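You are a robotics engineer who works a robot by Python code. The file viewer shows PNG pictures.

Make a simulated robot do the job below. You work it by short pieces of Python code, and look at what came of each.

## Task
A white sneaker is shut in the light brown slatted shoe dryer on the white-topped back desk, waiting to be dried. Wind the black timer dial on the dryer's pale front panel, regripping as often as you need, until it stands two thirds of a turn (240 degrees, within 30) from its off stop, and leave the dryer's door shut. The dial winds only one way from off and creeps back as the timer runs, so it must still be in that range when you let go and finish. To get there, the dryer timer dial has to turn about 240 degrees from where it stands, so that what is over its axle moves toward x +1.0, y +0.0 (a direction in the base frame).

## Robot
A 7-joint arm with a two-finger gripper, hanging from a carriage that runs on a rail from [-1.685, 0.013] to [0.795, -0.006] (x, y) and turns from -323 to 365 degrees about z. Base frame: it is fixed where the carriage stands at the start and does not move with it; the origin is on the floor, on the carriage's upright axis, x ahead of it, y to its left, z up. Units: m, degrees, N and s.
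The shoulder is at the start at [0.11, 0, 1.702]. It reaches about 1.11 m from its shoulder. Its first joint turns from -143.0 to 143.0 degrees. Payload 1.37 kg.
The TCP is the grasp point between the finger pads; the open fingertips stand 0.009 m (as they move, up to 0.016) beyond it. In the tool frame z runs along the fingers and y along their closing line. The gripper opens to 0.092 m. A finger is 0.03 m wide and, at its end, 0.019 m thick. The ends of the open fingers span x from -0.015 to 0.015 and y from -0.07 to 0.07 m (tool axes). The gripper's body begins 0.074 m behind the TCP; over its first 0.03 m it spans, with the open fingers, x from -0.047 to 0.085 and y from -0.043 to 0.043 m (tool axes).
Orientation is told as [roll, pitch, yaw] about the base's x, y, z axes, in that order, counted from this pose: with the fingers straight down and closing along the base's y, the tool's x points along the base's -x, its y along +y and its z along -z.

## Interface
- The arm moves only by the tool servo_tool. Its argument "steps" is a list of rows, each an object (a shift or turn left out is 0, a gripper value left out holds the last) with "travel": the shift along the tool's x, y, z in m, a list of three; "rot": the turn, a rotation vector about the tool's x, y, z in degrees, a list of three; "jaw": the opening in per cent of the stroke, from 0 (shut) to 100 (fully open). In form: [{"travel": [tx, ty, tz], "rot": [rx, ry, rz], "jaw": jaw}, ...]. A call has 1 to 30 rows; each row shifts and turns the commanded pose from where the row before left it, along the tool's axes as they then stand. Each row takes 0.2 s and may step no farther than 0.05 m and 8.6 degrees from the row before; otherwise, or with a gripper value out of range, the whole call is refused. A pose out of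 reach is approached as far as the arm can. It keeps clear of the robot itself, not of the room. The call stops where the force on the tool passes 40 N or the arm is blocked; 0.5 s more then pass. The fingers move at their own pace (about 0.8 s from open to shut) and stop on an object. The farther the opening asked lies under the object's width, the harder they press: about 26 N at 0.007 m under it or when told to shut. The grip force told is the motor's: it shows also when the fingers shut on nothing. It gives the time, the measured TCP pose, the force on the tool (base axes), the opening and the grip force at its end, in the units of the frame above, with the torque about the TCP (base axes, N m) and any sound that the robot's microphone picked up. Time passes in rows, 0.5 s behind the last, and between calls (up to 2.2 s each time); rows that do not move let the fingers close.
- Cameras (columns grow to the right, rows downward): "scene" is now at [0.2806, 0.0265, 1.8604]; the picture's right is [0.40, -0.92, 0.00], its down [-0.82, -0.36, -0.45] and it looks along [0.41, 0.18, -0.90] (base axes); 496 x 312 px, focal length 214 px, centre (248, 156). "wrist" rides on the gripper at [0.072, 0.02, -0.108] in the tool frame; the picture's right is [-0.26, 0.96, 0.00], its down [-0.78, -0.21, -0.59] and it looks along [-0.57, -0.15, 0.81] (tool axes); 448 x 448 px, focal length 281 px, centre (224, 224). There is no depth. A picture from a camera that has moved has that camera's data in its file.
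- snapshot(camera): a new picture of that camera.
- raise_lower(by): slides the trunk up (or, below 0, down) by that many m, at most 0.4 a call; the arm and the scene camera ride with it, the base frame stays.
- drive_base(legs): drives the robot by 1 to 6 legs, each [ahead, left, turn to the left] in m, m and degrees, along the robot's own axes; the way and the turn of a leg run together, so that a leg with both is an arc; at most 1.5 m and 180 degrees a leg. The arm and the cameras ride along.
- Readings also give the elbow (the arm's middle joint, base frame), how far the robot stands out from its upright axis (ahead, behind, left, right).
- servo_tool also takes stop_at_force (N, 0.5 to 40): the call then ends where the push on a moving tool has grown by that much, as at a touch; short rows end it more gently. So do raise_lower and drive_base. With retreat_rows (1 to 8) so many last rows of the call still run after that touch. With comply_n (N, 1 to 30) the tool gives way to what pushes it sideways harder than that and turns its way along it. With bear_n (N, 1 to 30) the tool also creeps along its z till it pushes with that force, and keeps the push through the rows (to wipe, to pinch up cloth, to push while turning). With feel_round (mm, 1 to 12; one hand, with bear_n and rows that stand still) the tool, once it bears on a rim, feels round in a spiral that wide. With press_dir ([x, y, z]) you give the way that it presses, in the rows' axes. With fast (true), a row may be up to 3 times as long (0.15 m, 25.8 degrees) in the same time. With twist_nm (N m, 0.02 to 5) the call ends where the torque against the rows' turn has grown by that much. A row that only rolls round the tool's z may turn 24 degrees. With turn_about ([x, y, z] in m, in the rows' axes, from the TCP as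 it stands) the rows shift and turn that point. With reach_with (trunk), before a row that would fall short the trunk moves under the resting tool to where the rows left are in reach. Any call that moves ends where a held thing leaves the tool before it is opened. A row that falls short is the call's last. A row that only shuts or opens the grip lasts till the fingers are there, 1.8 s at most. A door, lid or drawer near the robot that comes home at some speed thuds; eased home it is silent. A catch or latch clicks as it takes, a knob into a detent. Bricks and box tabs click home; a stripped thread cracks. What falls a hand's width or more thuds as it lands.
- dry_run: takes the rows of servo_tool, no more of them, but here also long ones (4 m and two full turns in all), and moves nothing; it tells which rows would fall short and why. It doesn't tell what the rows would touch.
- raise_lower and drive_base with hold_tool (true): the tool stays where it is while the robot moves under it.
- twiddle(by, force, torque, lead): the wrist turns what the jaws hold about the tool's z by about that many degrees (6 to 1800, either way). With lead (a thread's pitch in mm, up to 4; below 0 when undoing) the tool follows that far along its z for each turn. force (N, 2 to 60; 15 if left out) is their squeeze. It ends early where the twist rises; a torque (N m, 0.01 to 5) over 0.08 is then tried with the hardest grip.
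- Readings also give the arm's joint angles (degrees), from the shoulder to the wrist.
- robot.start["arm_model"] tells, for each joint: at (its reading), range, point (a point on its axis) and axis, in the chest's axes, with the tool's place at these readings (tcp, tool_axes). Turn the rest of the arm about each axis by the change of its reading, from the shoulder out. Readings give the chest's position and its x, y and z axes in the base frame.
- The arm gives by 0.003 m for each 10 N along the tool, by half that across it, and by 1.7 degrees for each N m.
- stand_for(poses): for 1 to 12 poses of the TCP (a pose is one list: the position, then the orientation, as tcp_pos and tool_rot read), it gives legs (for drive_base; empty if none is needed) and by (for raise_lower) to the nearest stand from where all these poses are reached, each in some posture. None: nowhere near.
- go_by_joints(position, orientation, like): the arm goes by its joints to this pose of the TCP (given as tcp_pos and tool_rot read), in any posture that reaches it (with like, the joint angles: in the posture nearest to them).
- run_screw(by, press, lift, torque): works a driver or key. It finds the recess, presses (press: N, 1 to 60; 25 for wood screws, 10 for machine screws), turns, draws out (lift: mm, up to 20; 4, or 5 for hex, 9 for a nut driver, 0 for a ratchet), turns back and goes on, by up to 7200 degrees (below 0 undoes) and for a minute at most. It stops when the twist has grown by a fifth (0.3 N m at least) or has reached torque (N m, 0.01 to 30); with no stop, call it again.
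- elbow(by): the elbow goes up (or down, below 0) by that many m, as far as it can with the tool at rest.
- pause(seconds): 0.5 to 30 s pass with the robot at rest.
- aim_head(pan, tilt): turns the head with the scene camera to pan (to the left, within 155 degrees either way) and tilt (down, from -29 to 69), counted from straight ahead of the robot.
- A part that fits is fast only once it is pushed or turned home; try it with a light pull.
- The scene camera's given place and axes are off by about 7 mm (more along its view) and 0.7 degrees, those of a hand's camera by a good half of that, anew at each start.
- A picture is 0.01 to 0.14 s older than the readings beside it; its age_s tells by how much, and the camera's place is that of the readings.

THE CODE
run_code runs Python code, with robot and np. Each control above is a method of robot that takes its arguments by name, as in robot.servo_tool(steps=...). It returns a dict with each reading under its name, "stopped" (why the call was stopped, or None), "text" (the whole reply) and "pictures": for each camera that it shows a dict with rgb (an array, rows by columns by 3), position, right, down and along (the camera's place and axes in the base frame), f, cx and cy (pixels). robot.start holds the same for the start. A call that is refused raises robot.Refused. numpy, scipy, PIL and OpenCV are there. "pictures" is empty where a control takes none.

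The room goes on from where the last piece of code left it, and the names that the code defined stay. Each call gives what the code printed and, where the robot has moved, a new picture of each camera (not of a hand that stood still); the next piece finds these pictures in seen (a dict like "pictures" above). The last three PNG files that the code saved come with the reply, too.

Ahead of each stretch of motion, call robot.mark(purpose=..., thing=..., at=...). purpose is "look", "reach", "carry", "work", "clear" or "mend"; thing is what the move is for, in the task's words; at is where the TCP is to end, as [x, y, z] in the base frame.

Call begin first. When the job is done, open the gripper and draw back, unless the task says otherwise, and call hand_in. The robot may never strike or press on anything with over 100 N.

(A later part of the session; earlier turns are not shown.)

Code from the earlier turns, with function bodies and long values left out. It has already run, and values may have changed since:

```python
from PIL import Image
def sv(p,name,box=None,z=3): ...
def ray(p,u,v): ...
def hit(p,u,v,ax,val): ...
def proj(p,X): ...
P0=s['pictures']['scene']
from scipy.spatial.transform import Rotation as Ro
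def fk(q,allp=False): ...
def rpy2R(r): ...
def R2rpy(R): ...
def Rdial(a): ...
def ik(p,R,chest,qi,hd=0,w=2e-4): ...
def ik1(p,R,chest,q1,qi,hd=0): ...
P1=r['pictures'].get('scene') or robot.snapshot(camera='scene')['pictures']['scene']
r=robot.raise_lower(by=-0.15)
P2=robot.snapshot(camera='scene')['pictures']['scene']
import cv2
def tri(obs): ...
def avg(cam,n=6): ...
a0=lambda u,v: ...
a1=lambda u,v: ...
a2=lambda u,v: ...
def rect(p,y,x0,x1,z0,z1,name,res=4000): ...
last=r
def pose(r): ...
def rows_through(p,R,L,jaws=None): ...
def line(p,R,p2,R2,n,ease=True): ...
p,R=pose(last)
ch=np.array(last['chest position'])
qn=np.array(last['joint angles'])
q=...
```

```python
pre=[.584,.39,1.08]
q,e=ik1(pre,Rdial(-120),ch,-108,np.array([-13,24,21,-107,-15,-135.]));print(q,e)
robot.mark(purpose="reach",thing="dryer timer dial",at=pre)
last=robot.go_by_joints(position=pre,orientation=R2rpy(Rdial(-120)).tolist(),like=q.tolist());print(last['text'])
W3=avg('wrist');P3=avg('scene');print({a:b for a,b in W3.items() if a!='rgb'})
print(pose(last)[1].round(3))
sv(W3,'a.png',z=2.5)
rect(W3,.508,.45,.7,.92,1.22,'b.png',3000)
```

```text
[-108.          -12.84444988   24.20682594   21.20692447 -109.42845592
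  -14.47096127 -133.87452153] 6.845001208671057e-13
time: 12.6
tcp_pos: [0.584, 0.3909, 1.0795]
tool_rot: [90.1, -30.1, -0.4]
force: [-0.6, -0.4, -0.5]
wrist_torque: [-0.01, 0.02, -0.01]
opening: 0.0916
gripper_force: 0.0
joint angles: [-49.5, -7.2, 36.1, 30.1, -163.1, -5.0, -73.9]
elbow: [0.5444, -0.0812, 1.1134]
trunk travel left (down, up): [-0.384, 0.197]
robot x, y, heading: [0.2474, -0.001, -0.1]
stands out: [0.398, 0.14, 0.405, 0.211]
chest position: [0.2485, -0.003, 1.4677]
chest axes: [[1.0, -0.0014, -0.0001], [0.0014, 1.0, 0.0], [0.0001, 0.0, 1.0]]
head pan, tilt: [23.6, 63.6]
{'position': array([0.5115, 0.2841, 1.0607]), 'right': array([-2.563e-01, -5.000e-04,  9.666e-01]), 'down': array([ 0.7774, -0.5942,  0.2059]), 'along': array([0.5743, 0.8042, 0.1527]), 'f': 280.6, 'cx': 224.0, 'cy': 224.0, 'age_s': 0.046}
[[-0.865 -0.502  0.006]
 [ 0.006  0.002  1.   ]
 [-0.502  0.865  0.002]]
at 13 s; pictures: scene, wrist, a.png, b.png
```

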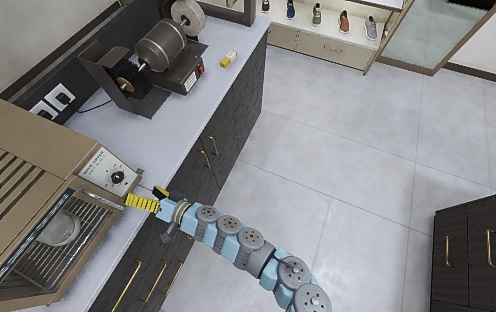

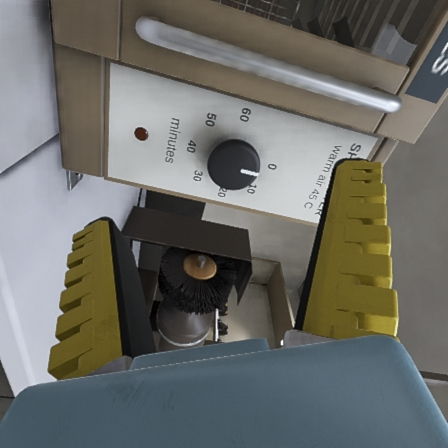

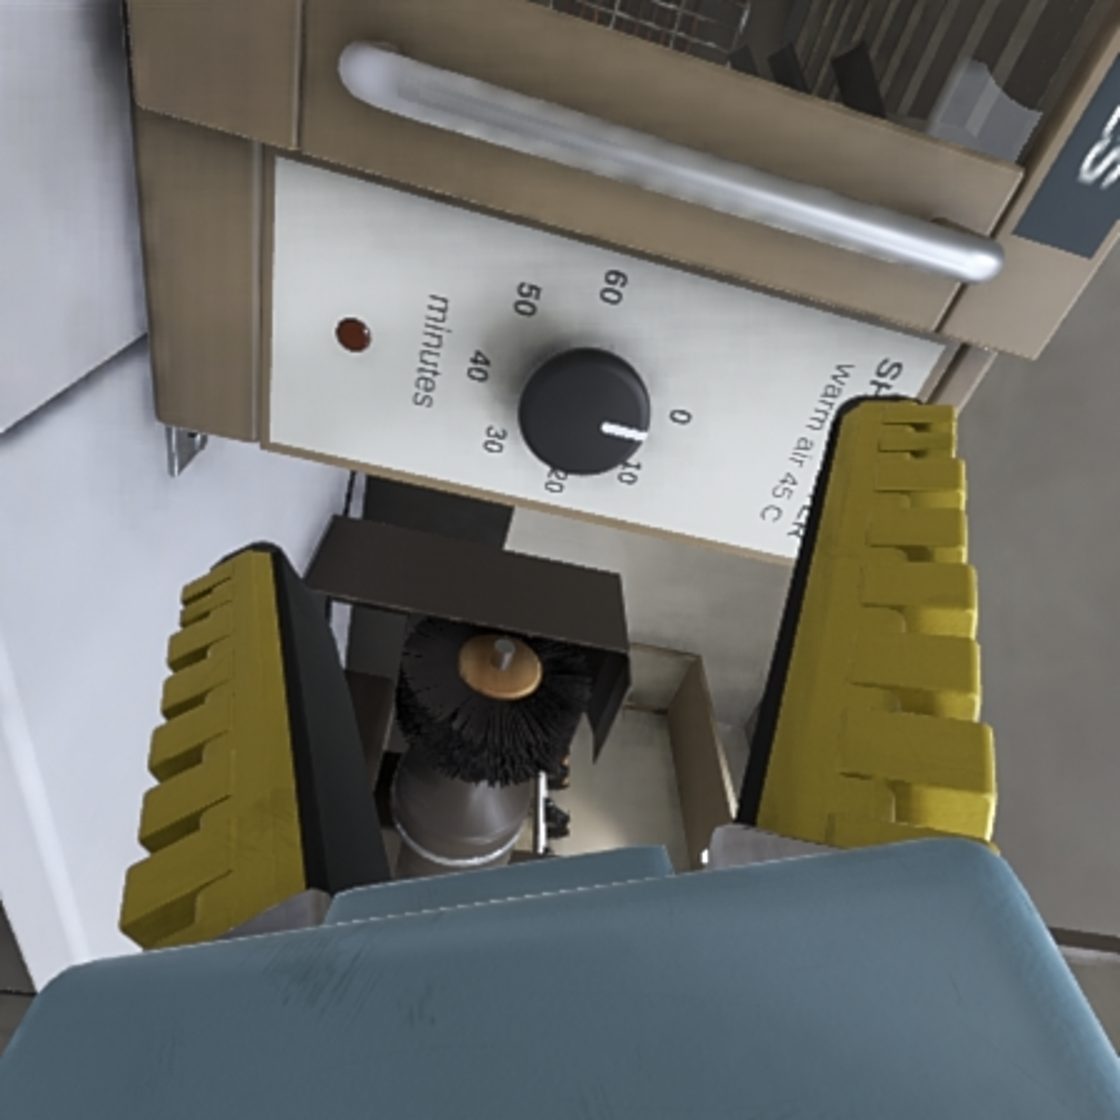

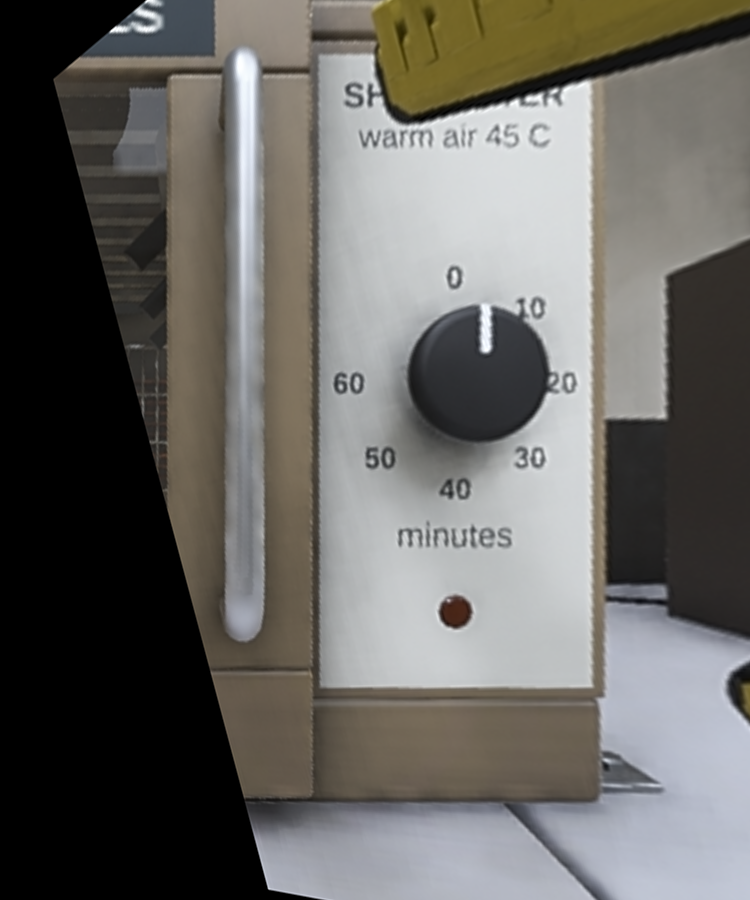

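```python
from PIL import ImageDraw
r3=last;p,R=pose(last)
def over(P,box,z,Xs,name):
    im=Image.fromarray(np.clip(P['rgb'],0,255).astype('uint8')).crop(box);im=im.resize((int(im.width*z),int(im.height*z)),Image.BICUBIC)
    d=ImageDraw.Draw(im)
    for X in Xs:
        u,v=(proj(P,X)-box[:2])*z;d.ellipse([u-3,v-3,u+3,v+3],fill='red')
    im.save(name)
Xs=[p+R@np.array([x,sy*y,.009]) for x in(-.015,.015) for sy in(-1,1) for y in (.0458,.0648)]
over(P3,(95,160,185,230),12,Xs,'a.png')
over(W3,(30,130,430,400),3.5,Xs,'b.png')
rows=rows_through(p,R,[([.595,.44,1.09],Rdial(-120)),([.596,.485,1.09],Rdial(-120))])+[{'rot':[0,0,110]},{'rot':[0,0,110]}]+[{'rot':[0,0,10]}]*5
print(robot.dry_run(steps=rows)['text'])
print(tri([(W3,352/2.5,334/2.5),(P2,70+676/12,135+583/12)]))
print(tri([(W3,680/2.5,416/2.5),(P2,70+443/12,135+432/12)]))
```

```text
every row is in reach
(array([0.5883, 0.4937, 1.0206]), [array([ 3.6, -9. ]), array([ 2.1, -1.1])])
(array([0.5897, 0.4993, 1.1254]), [array([ 4.2, -8.6]), array([ 2.5, -1.5])])
at 13 s; pictures: scene, wrist, a.png, b.png
```

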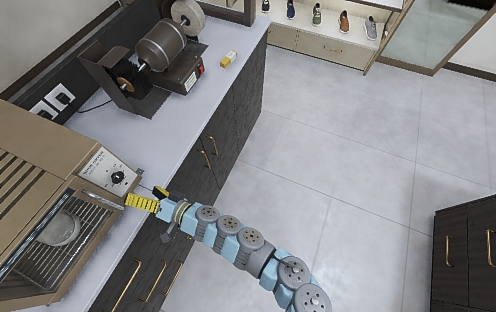

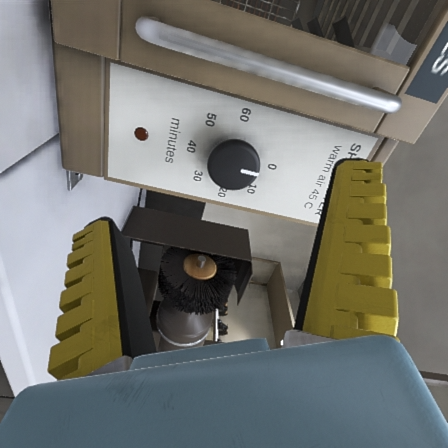

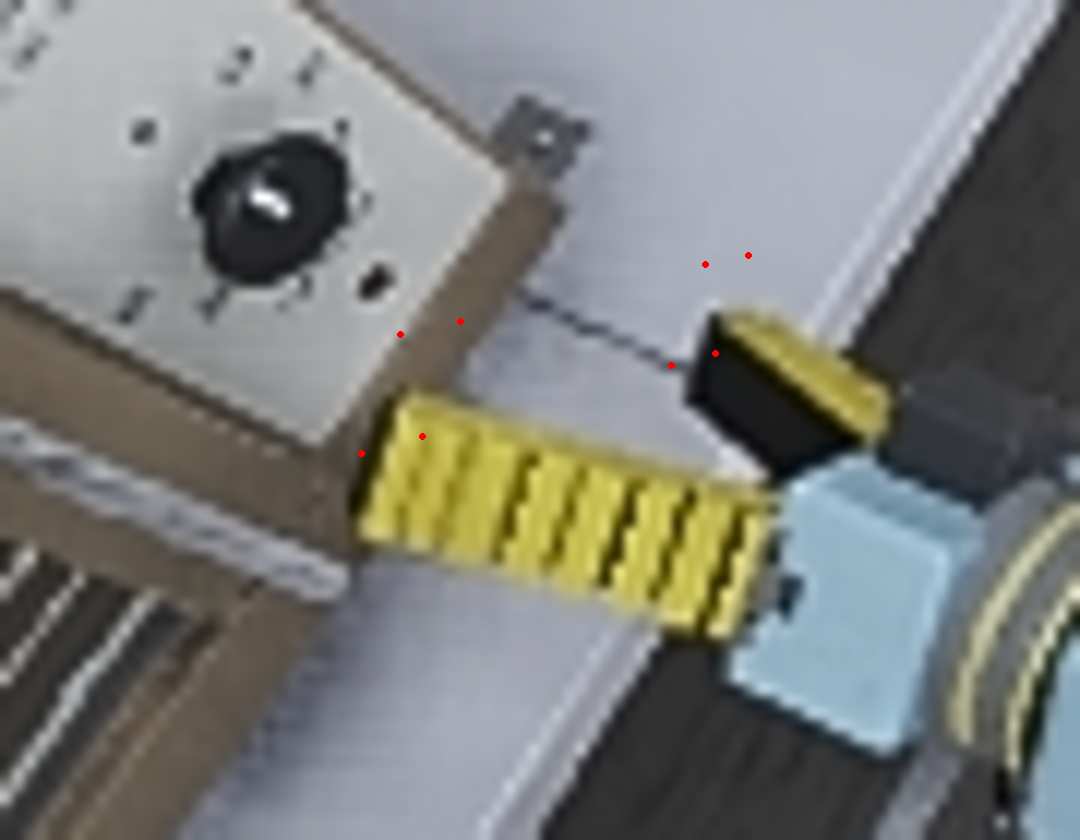

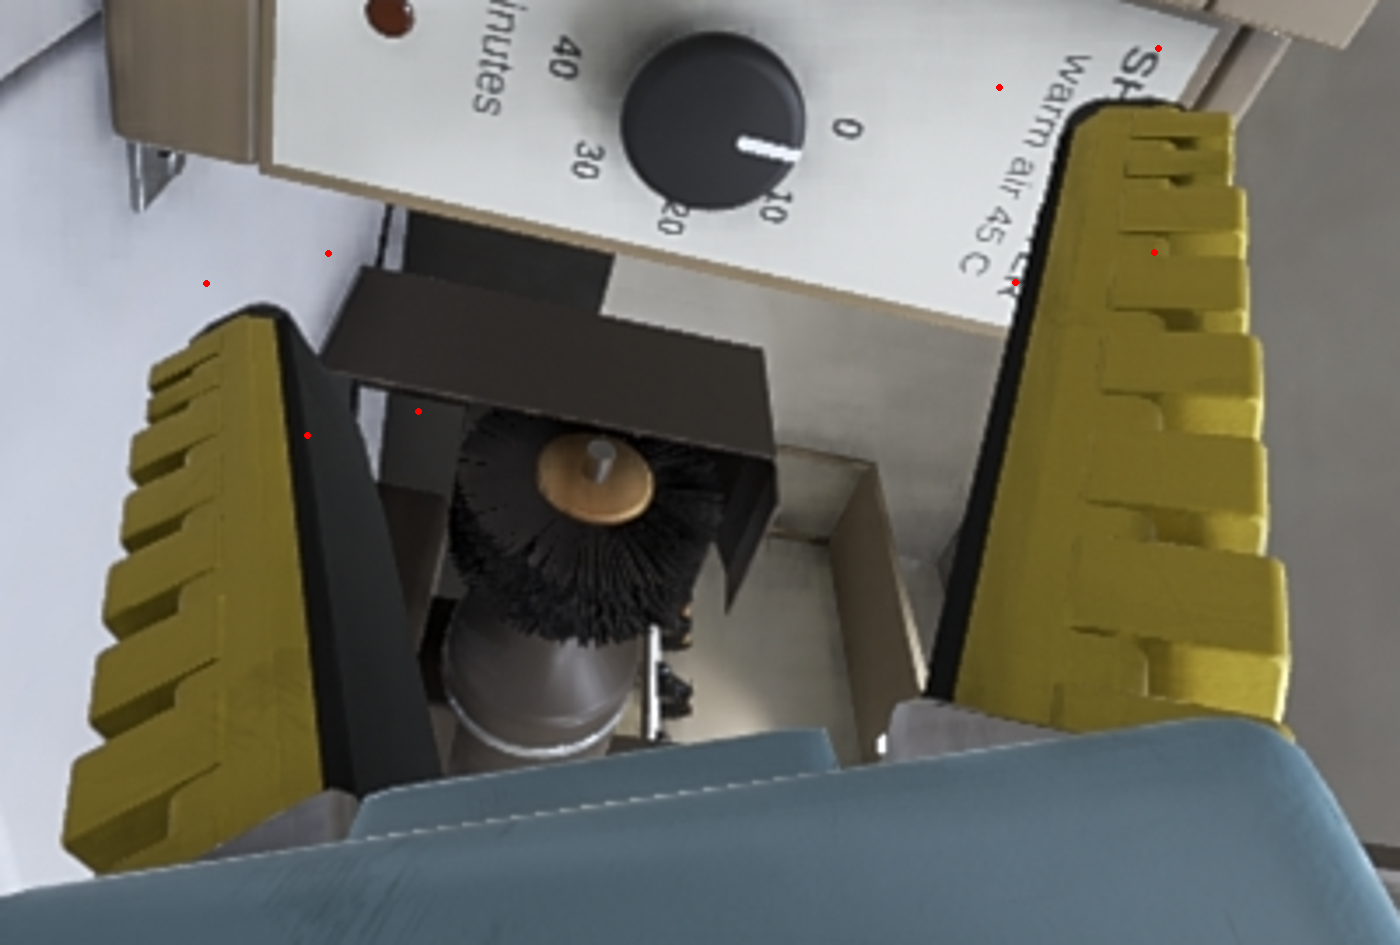

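```python
t=[.598,.445,1.091]
robot.mark(purpose="reach",thing="dryer timer dial",at=t)
last=robot.servo_tool(steps=rows_through(p,R,line(p,R,t,Rdial(-120),5),[90,80,72,66,62]));print(last['text'])
r4=last;p,R=pose(last)
W4=avg('wrist');P4=avg('scene');print({a:b for a,b in W4.items() if a!='rgb'})
sv(W4,'a.png',z=2.5)
rect(W4,.508,.45,.7,.92,1.22,'b.png',3000)
sv(P4,'c.png',(95,150,185,220),12)
```

```text
time: 14.1
tcp_pos: [0.5984, 0.4443, 1.091]
tool_rot: [90.2, -30.1, 0.2]
force: [-0.6, 0.1, -0.4]
wrist_torque: [0.01, -0.01, 0.01]
opening: 0.0574
gripper_force: 2.1
joint angles: [-60.7, -5.4, 36.2, 28.3, -154.1, -3.8, -79.0]
elbow: [0.5772, -0.0302, 1.1178]
joints allow a turn about the tool's z of: [250.0, -100.0]
trunk travel left (down, up): [-0.384, 0.197]
robot x, y, heading: [0.2474, -0.0011, -0.1]
stands out: [0.415, 0.14, 0.463, 0.18]
chest position: [0.2467, -0.0022, 1.4664]
chest axes: [[1.0, -0.0015, 0.0], [0.0015, 1.0, -0.0001], [0.0, 0.0001, 1.0]]
head pan, tilt: [23.6, 63.6]
{'position': array([0.527 , 0.3374, 1.0732]), 'right': array([-0.2576, -0.0045,  0.9663]), 'down': array([ 0.7839, -0.5857,  0.2062]), 'along': array([0.565 , 0.8106, 0.1545]), 'f': 280.6, 'cx': 224.0, 'cy': 224.0, 'age_s': 0.039}
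at 14 s; pictures: scene, wrist, a.png, b.png, c.png
```

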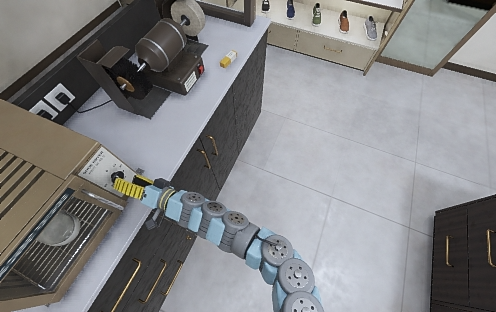

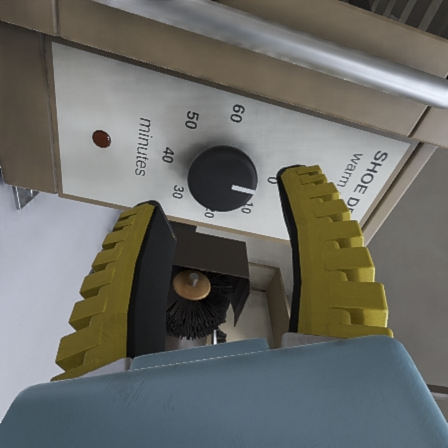

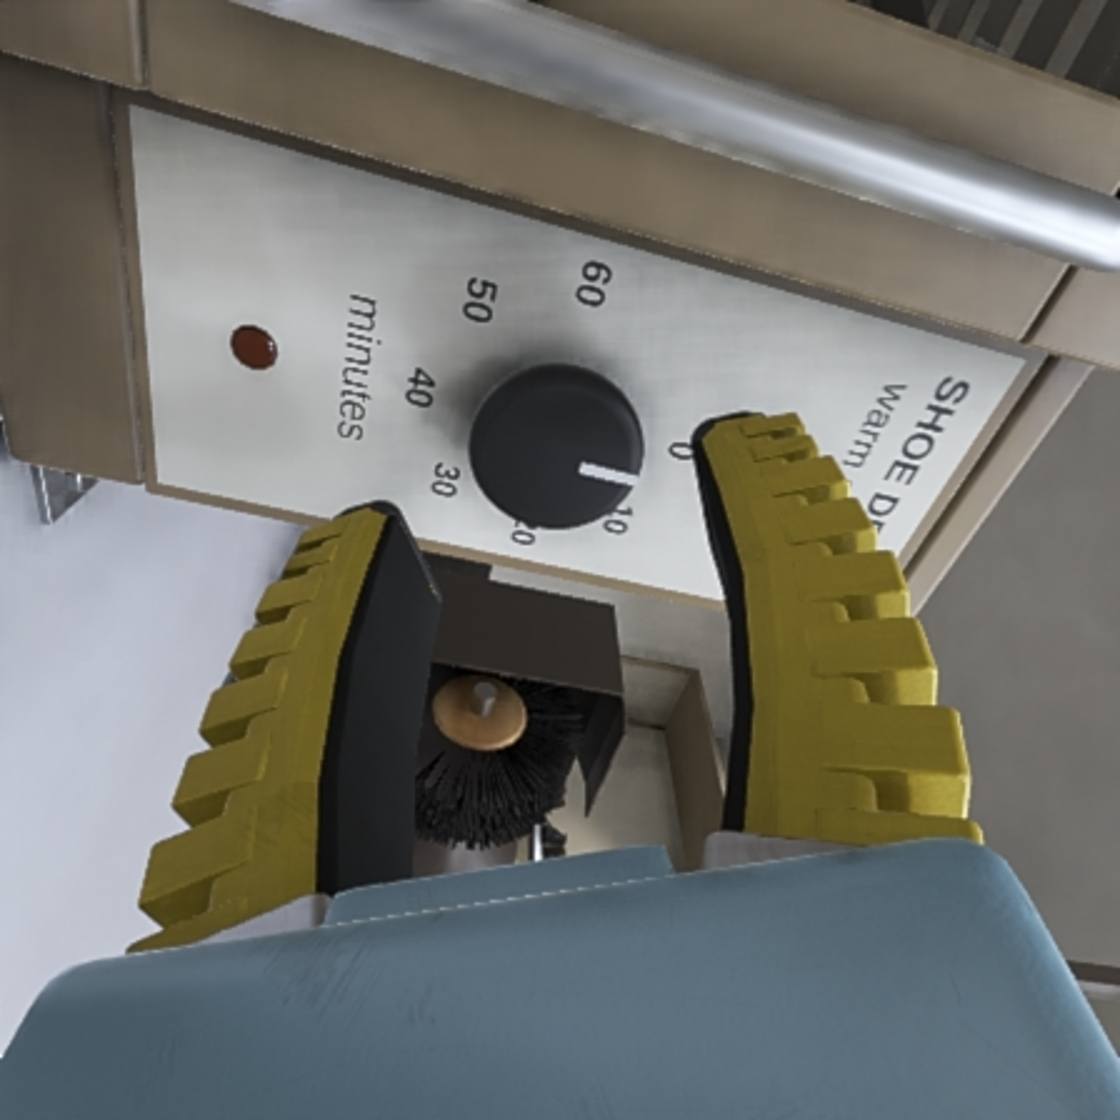

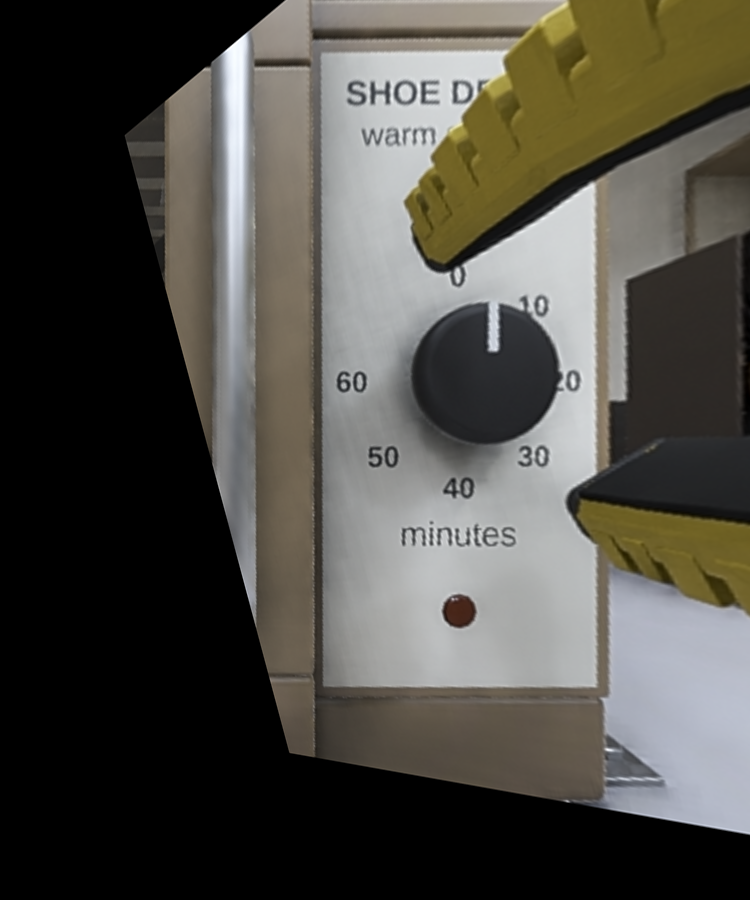

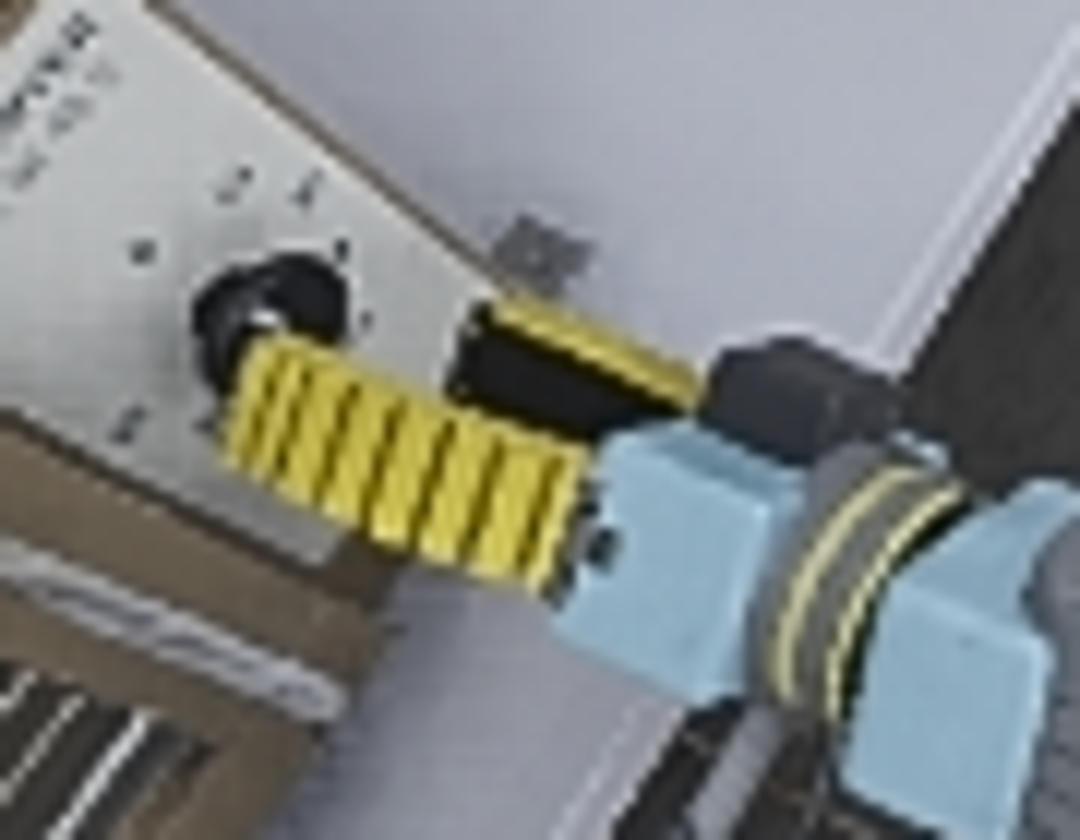

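```python
def intool(W,r):
    p,R=pose(r);o=dict(W);o['position']=R.T@(W['position']-p)
    for k in('right','down','along'):o[k]=R.T@W[k]
    return o
T3=intool(W3,r3);T4=intool(W4,r4);print(T3['position'],T4['position'],T3['along'],T4['along'])
def rectT(p,plane,val,a0,a1,b0,b1,name,res=7000):
    A,B=np.meshgrid(np.arange(a0,a1,1/res),np.arange(b1,b0,-1/res));V=np.full_like(A,val)
    D=(np.stack([V,A,B],-1) if plane=='x' else np.stack([B,A,V],-1))-p['position']
    d=D@p['along'];u=p['cx']+p['f']*(D@p['right'])/d-.5;v=p['cy']+p['f']*(D@p['down'])/d-.5
    im=np.clip(cv2.remap(np.asarray(p['rgb']).astype('float32'),u.astype('float32'),v.astype('float32'),cv2.INTER_CUBIC),0,255)
    im=Image.fromarray((255*(im/255)**.7).astype('uint8'));dr=ImageDraw.Draw(im)
    for a in np.arange(np.ceil(a0*100),a1*100):
        x=(a/100-a0)*res;dr.line([x,0,x,im.height],fill='red' if a==0 else 'cyan');dr.text((x+2,2),str(int(a*10)),fill='red')
    for b in np.arange(np.ceil(b0*100),b1*100):
        y=(b1-b/100)*res;dr.line([0,y,im.width,y],fill='red' if b==0 else 'cyan');dr.text((2,y+2),str(int(b*10)),fill='red')
    im.save(name)
rectT(T3,'x',.015,-.09,.09,-.085,.025,'a.png');rectT(T4,'x',.015,-.09,.09,-.085,.025,'b.png')
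rectT(T4,'z',.009,-.07,.07,-.04,.05,'c.png')
```

```text
[ 0.0715053   0.01990712 -0.10726896] [ 0.07102116  0.02096725 -0.10657758] [-0.5685678  -0.15449665  0.80792132] [-0.56873895 -0.15392668  0.80809046]
at 14 s; pictures: a.png, b.png, c.png
```

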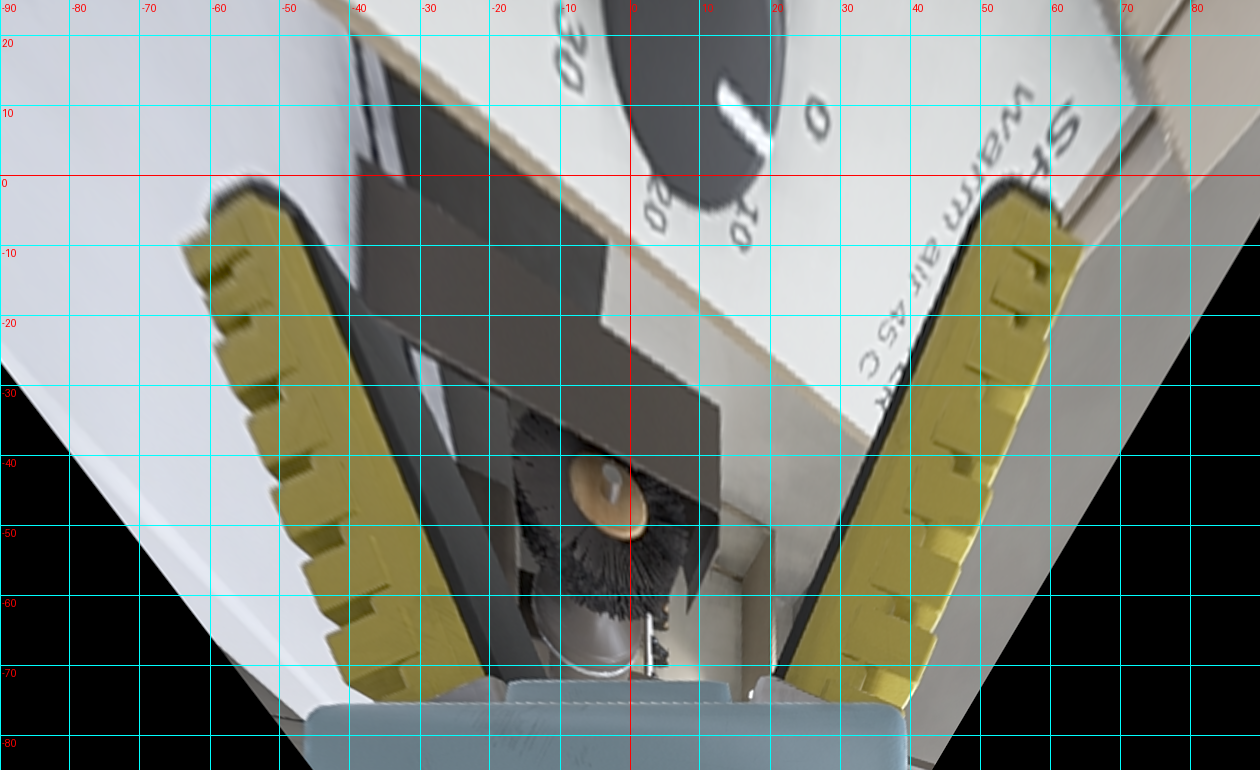

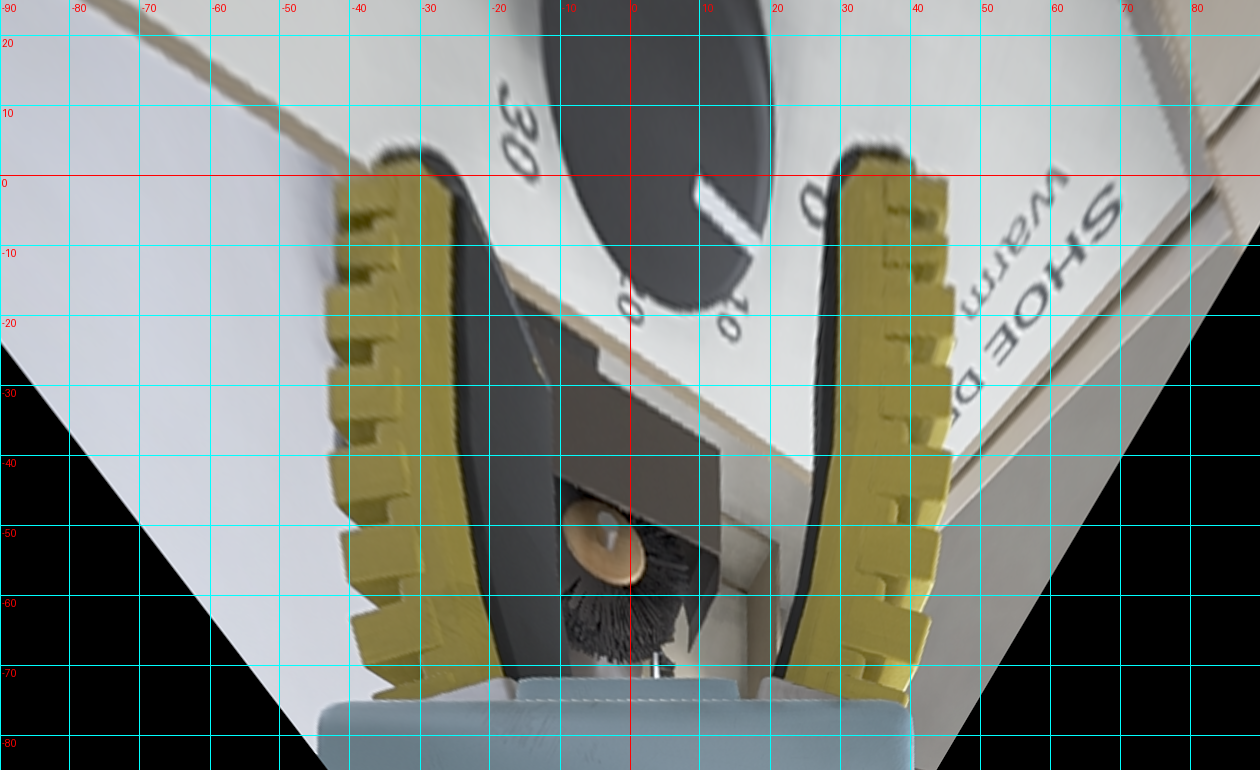

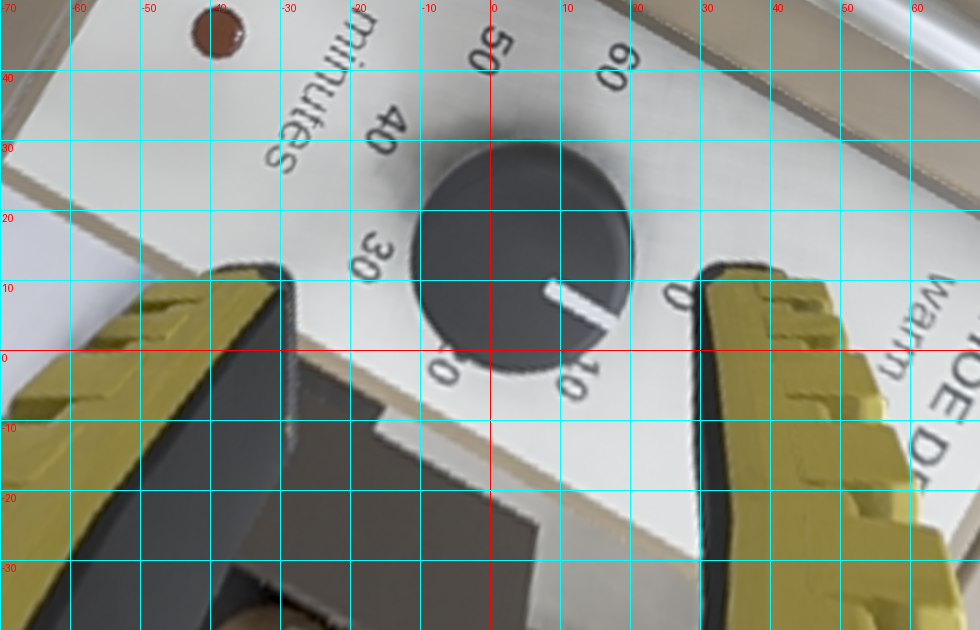

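```python
t=[.601,.484,1.0915]
robot.mark(purpose="reach",thing="dryer timer dial",at=t)
last=robot.servo_tool(steps=rows_through(p,R,line(p,R,t,Rdial(-128),4)),stop_at_force=5);print(last['text'])
r5=last;p,R=pose(last)
W5=avg('wrist');P5=avg('scene');T5=intool(W5,r5);print(T5['position'])
rectT(T5,'z',.003,-.07,.07,-.05,.05,'a.png')
rect(W5,.505,.5,.7,.98,1.2,'b.png',4000)
sv(P5,'c.png',(85,145,175,215),12)
```

```text
time: 16.1
tcp_pos: [0.6006, 0.4839, 1.0914]
tool_rot: [89.9, -37.8, 0.2]
force: [-0.4, -1.5, -0.5]
wrist_torque: [-0.03, 0.02, -0.02]
opening: 0.0574
gripper_force: 1.9
joint angles: [-68.2, -4.2, 34.3, 26.9, -158.0, -2.6, -84.0]
elbow: [0.5807, 0.0054, 1.1124]
joints allow a turn about the tool's z of: [280.0, -90.0]
trunk travel left (down, up): [-0.384, 0.197]
robot x, y, heading: [0.2474, -0.001, -0.1]
stands out: [0.417, 0.14, 0.503, 0.151]
chest position: [0.2467, -0.0022, 1.4665]
chest axes: [[1.0, -0.0014, 0.0], [0.0014, 1.0, 0.0], [0.0, 0.0, 1.0]]
head pan, tilt: [23.6, 63.6]
[ 0.07052242  0.02110509 -0.10689759]
at 16 s; pictures: scene, wrist, a.png, b.png, c.png
```

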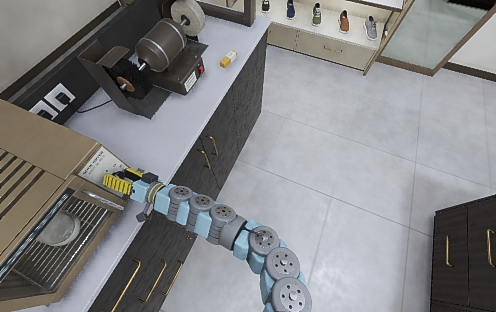

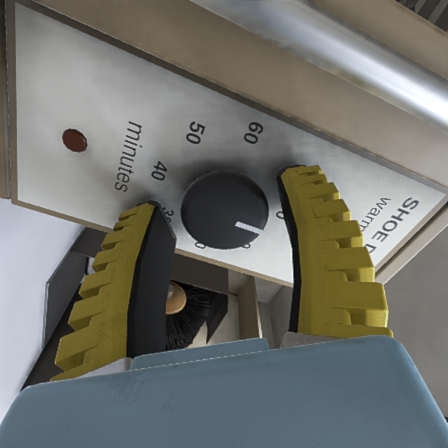

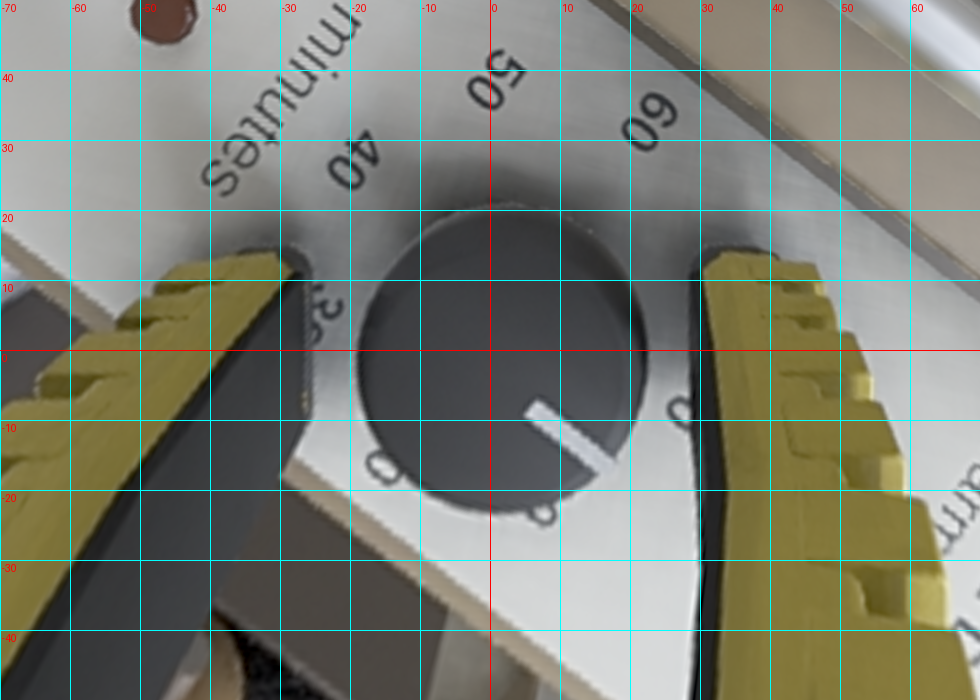

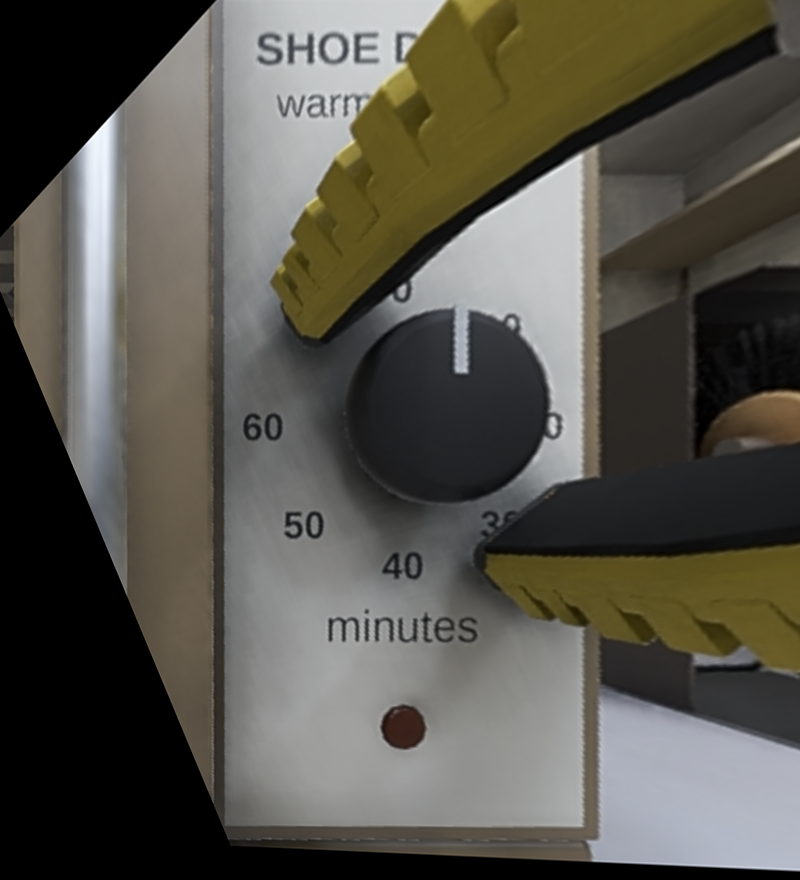

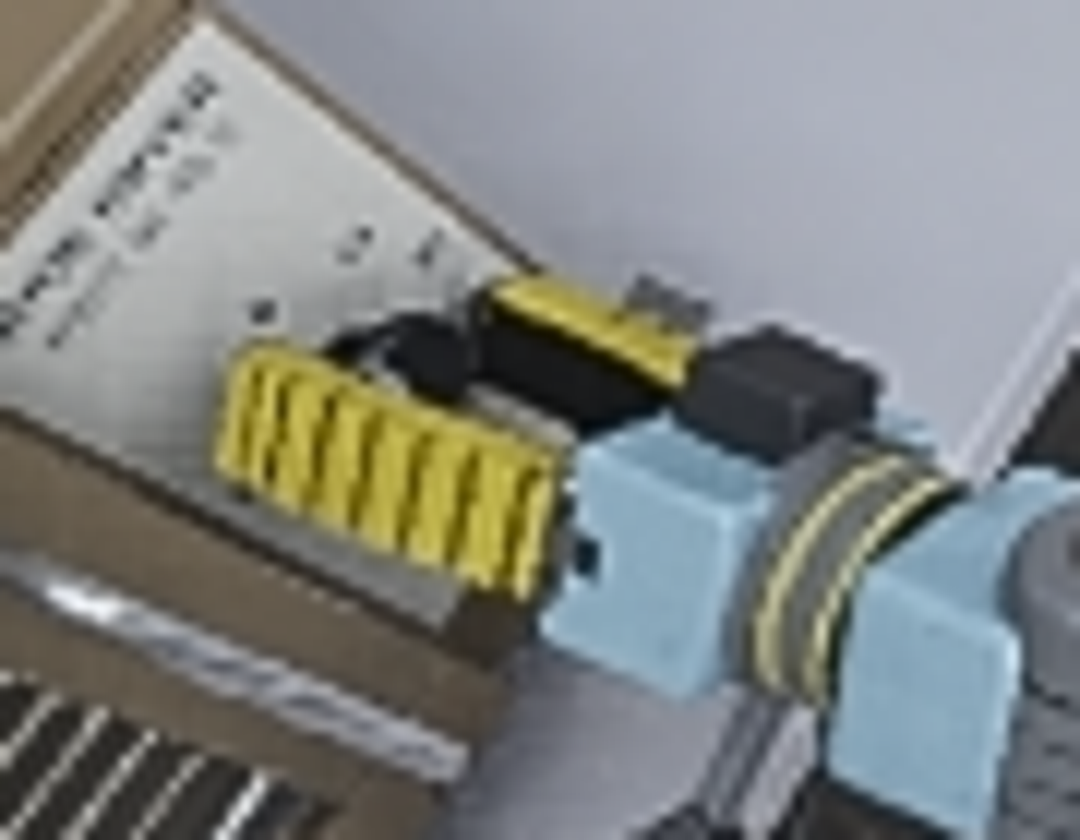

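```python
robot.mark(purpose="reach",thing="dryer timer dial",at=[.601,.487,1.092])
last=robot.servo_tool(steps=[{'travel':[0,.0004,.003],'jaw':50},{'jaw':35},{},{}]);print(last['text'])
r6=last;p,R=pose(last)
W6=avg('wrist');T6=intool(W6,r6);print(T6['position'])
rectT(T6,'z',.003,-.07,.07,-.05,.05,'a.png')
rectT(T6,'x',.0125,-.07,.07,-.085,.025,'b.png')
```

```text
time: 17.6
tcp_pos: [0.6001, 0.4887, 1.0941]
tool_rot: [90.3, -37.7, -0.3]
force: [-0.8, 3.2, 1.9]
mean force: [-2.25, 2.14, 2.35]
wrist_torque: [0.04, -0.01, -0.06]
opening: 0.0406
gripper_force: 23.9
joint angles: [-68.7, -4.0, 33.8, 26.9, -158.3, -2.4, -84.5]
elbow: [0.5819, 0.0134, 1.11]
joints allow a turn about the tool's z of: [280.0, -90.0]
trunk travel left (down, up): [-0.383, 0.198]
robot x, y, heading: [0.2474, -0.001, -0.1]
stands out: [0.415, 0.14, 0.509, 0.148]
chest position: [0.2465, -0.0018, 1.4664]
chest axes: [[1.0, -0.0014, -0.0002], [0.0014, 1.0, 0.0005], [0.0002, -0.0005, 1.0]]
head pan, tilt: [23.6, 63.6]
[ 0.07289513  0.0189815  -0.10646452]
at 18 s; pictures: scene, wrist, a.png, b.png
```

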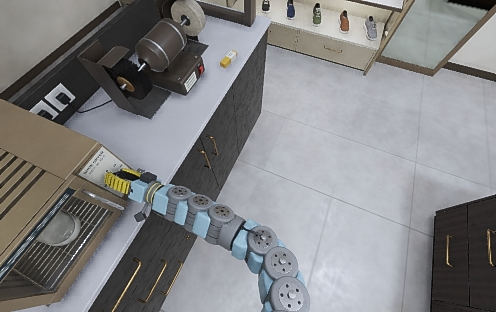

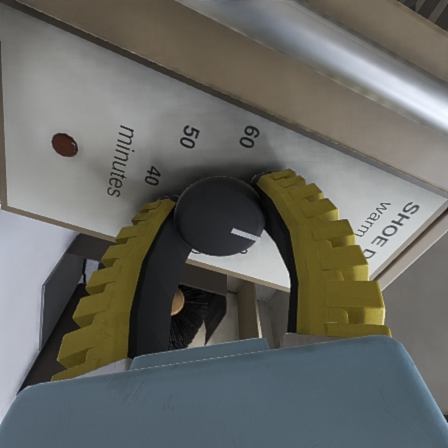

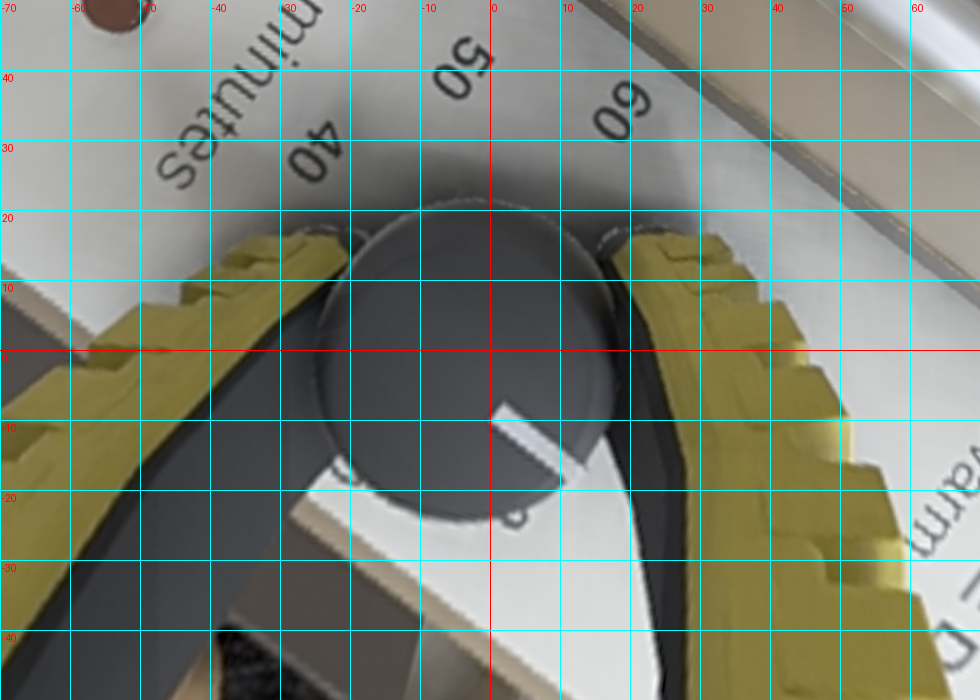

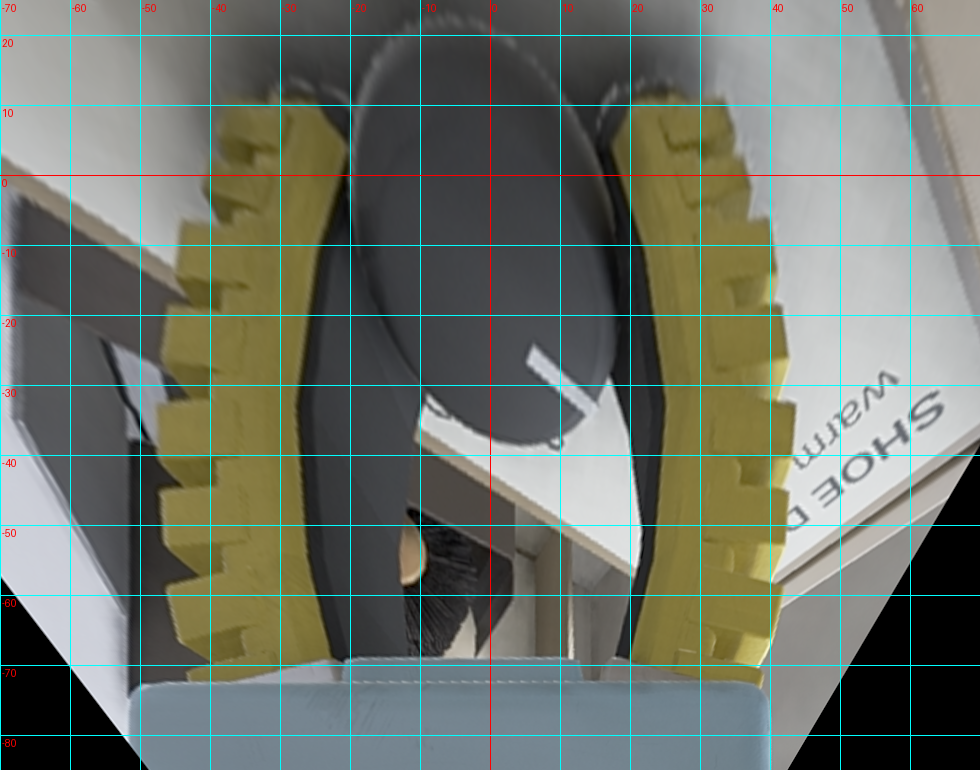

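```python
robot.mark(purpose="work",thing="dryer timer dial",at=[.601,.487,1.092])
d=[5,10]+[15.5]*14+[9,4];print(sum(d))
last=robot.servo_tool(steps=[{'rot':[0,0,a]} for a in d],twist_nm=0.7,stop_at_force=18);print(last['text'])
r7=last;p,R=pose(last)
print('camera side',np.degrees(np.arctan2(R[0,0],R[2,0])))
W7=avg('wrist',2)
rect(W7,.505,.5,.7,.98,1.2,'b.png',4000)
```

```text
245.0
time: 21.5
tcp_pos: [0.5937, 0.4899, 1.092]
tool_rot: [-90.2, -26.6, -179.7]
force: [-12.9, 3.9, 1.9]
wrist_torque: [-0.01, -0.02, 0.02]
opening: 0.0392
gripper_force: 22.5
joint angles: [-71.1, -4.6, 36.1, 26.7, -130.8, -2.9, 136.1]
elbow: [0.5893, 0.0123, 1.122]
joints allow a turn about the tool's z of: [40.0, -330.0]
trunk travel left (down, up): [-0.383, 0.198]
robot x, y, heading: [0.2474, -0.001, -0.1]
stands out: [0.427, 0.141, 0.509, 0.154]
chest position: [0.2467, -0.001, 1.467]
chest axes: [[1.0, -0.0014, -0.0015], [0.0014, 1.0, 0.0005], [0.0015, -0.0005, 1.0]]
head pan, tilt: [23.6, 63.6]
camera side 116.60031444920189
at 23 s; pictures: scene, wrist, b.png
```

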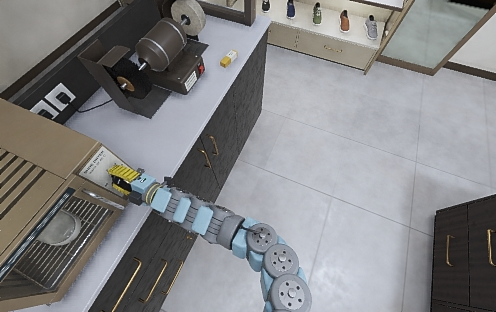

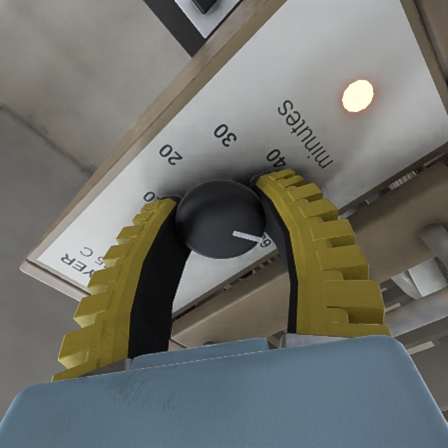

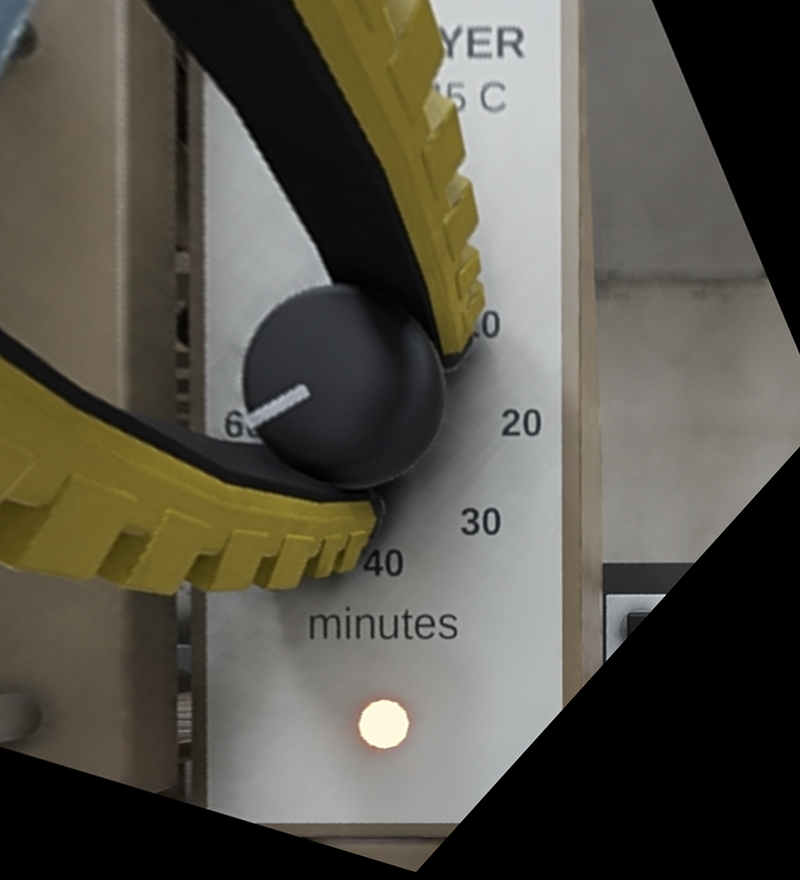

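```python
robot.mark(purpose="clear",thing="dryer timer dial",at=[.6,.36,1.092])
last=robot.servo_tool(steps=[{'jaw':66},{'travel':[0,0,-.008]},{'travel':[0,0,-.02]},{'travel':[0,0,-.03]},{'travel':[0,0,-.035],'jaw':80},{'travel':[0,0,-.025],'jaw':100},{'travel':[0,0,-.01]}]);print(last['text'])
r8=last
W8=avg('wrist',2);P8=avg('scene',2)
def markang(W,name):
    im=rect(W,.483,.56,.64,1.052,1.132,name,8000).mean(2)
    from scipy import ndimage as nd
    dark=nd.binary_closing(im<95,iterations=20);lab,n=nd.label(dark);k=nd.binary_fill_holes(lab==lab[320,320])
    k=nd.binary_erosion(k,iterations=4)
    l,n=nd.label((im>130)&k);m=l==1+np.argmax(np.bincount(l.ravel())[1:])
    Y,X=np.nonzero(m);c=np.array(nd.center_of_mass(k))[::-1];Q=np.c_[X,Y];v=np.linalg.svd(Q-Q.mean(0),full_matrices=False)[2][0]
    if v@(Q.mean(0)-c)<0:v=-v
    return np.degrees(np.arctan2(v[0],-v[1]))%360
print(markang(W8,None))
rect(W8,.505,.42,.7,.92,1.24,'b.png',3000)
print(P3['position'],P8['position'])
Image.fromarray(np.hstack([P3['rgb'][110:312,:160],P8['rgb'][110:312,:160]]).astype('uint8')).resize((1600,1010),Image.BICUBIC).save('c.png')
```

```text
time: 26.0
tcp_pos: [0.6, 0.4157, 1.0898]
tool_rot: [-90.4, -27.5, 179.8]
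force: [-0.3, -0.7, -0.2]
wrist_torque: [0.01, 0.01, -0.01]
opening: 0.074
gripper_force: 1.4
joint angles: [-54.2, -6.1, 36.7, 29.2, -158.8, -4.5, 162.6]
elbow: [0.5636, -0.0566, 1.1242]
out of reach, approached as far as the arm can: row 5 (row 5: joint 3, 5 at its end (1 is at the shoulder); short by 0.023 m and 0.0 degrees)
joints allow a turn about the tool's z of: [10.0, -330.0]
trunk travel left (down, up): [-0.383, 0.198]
robot x, y, heading: [0.2474, -0.0011, -0.1]
stands out: [0.43, 0.14, 0.434, 0.196]
chest position: [0.2471, -0.0017, 1.4662]
chest axes: [[1.0, -0.0014, 0.0], [0.0014, 1.0, 0.0], [0.0, 0.0, 1.0]]
head pan, tilt: [23.6, 63.6]
231.51129800737093
[0.5281 0.024  1.7101] [0.5281 0.024  1.7094]
at 27 s; pictures: scene, wrist, b.png, c.png
```

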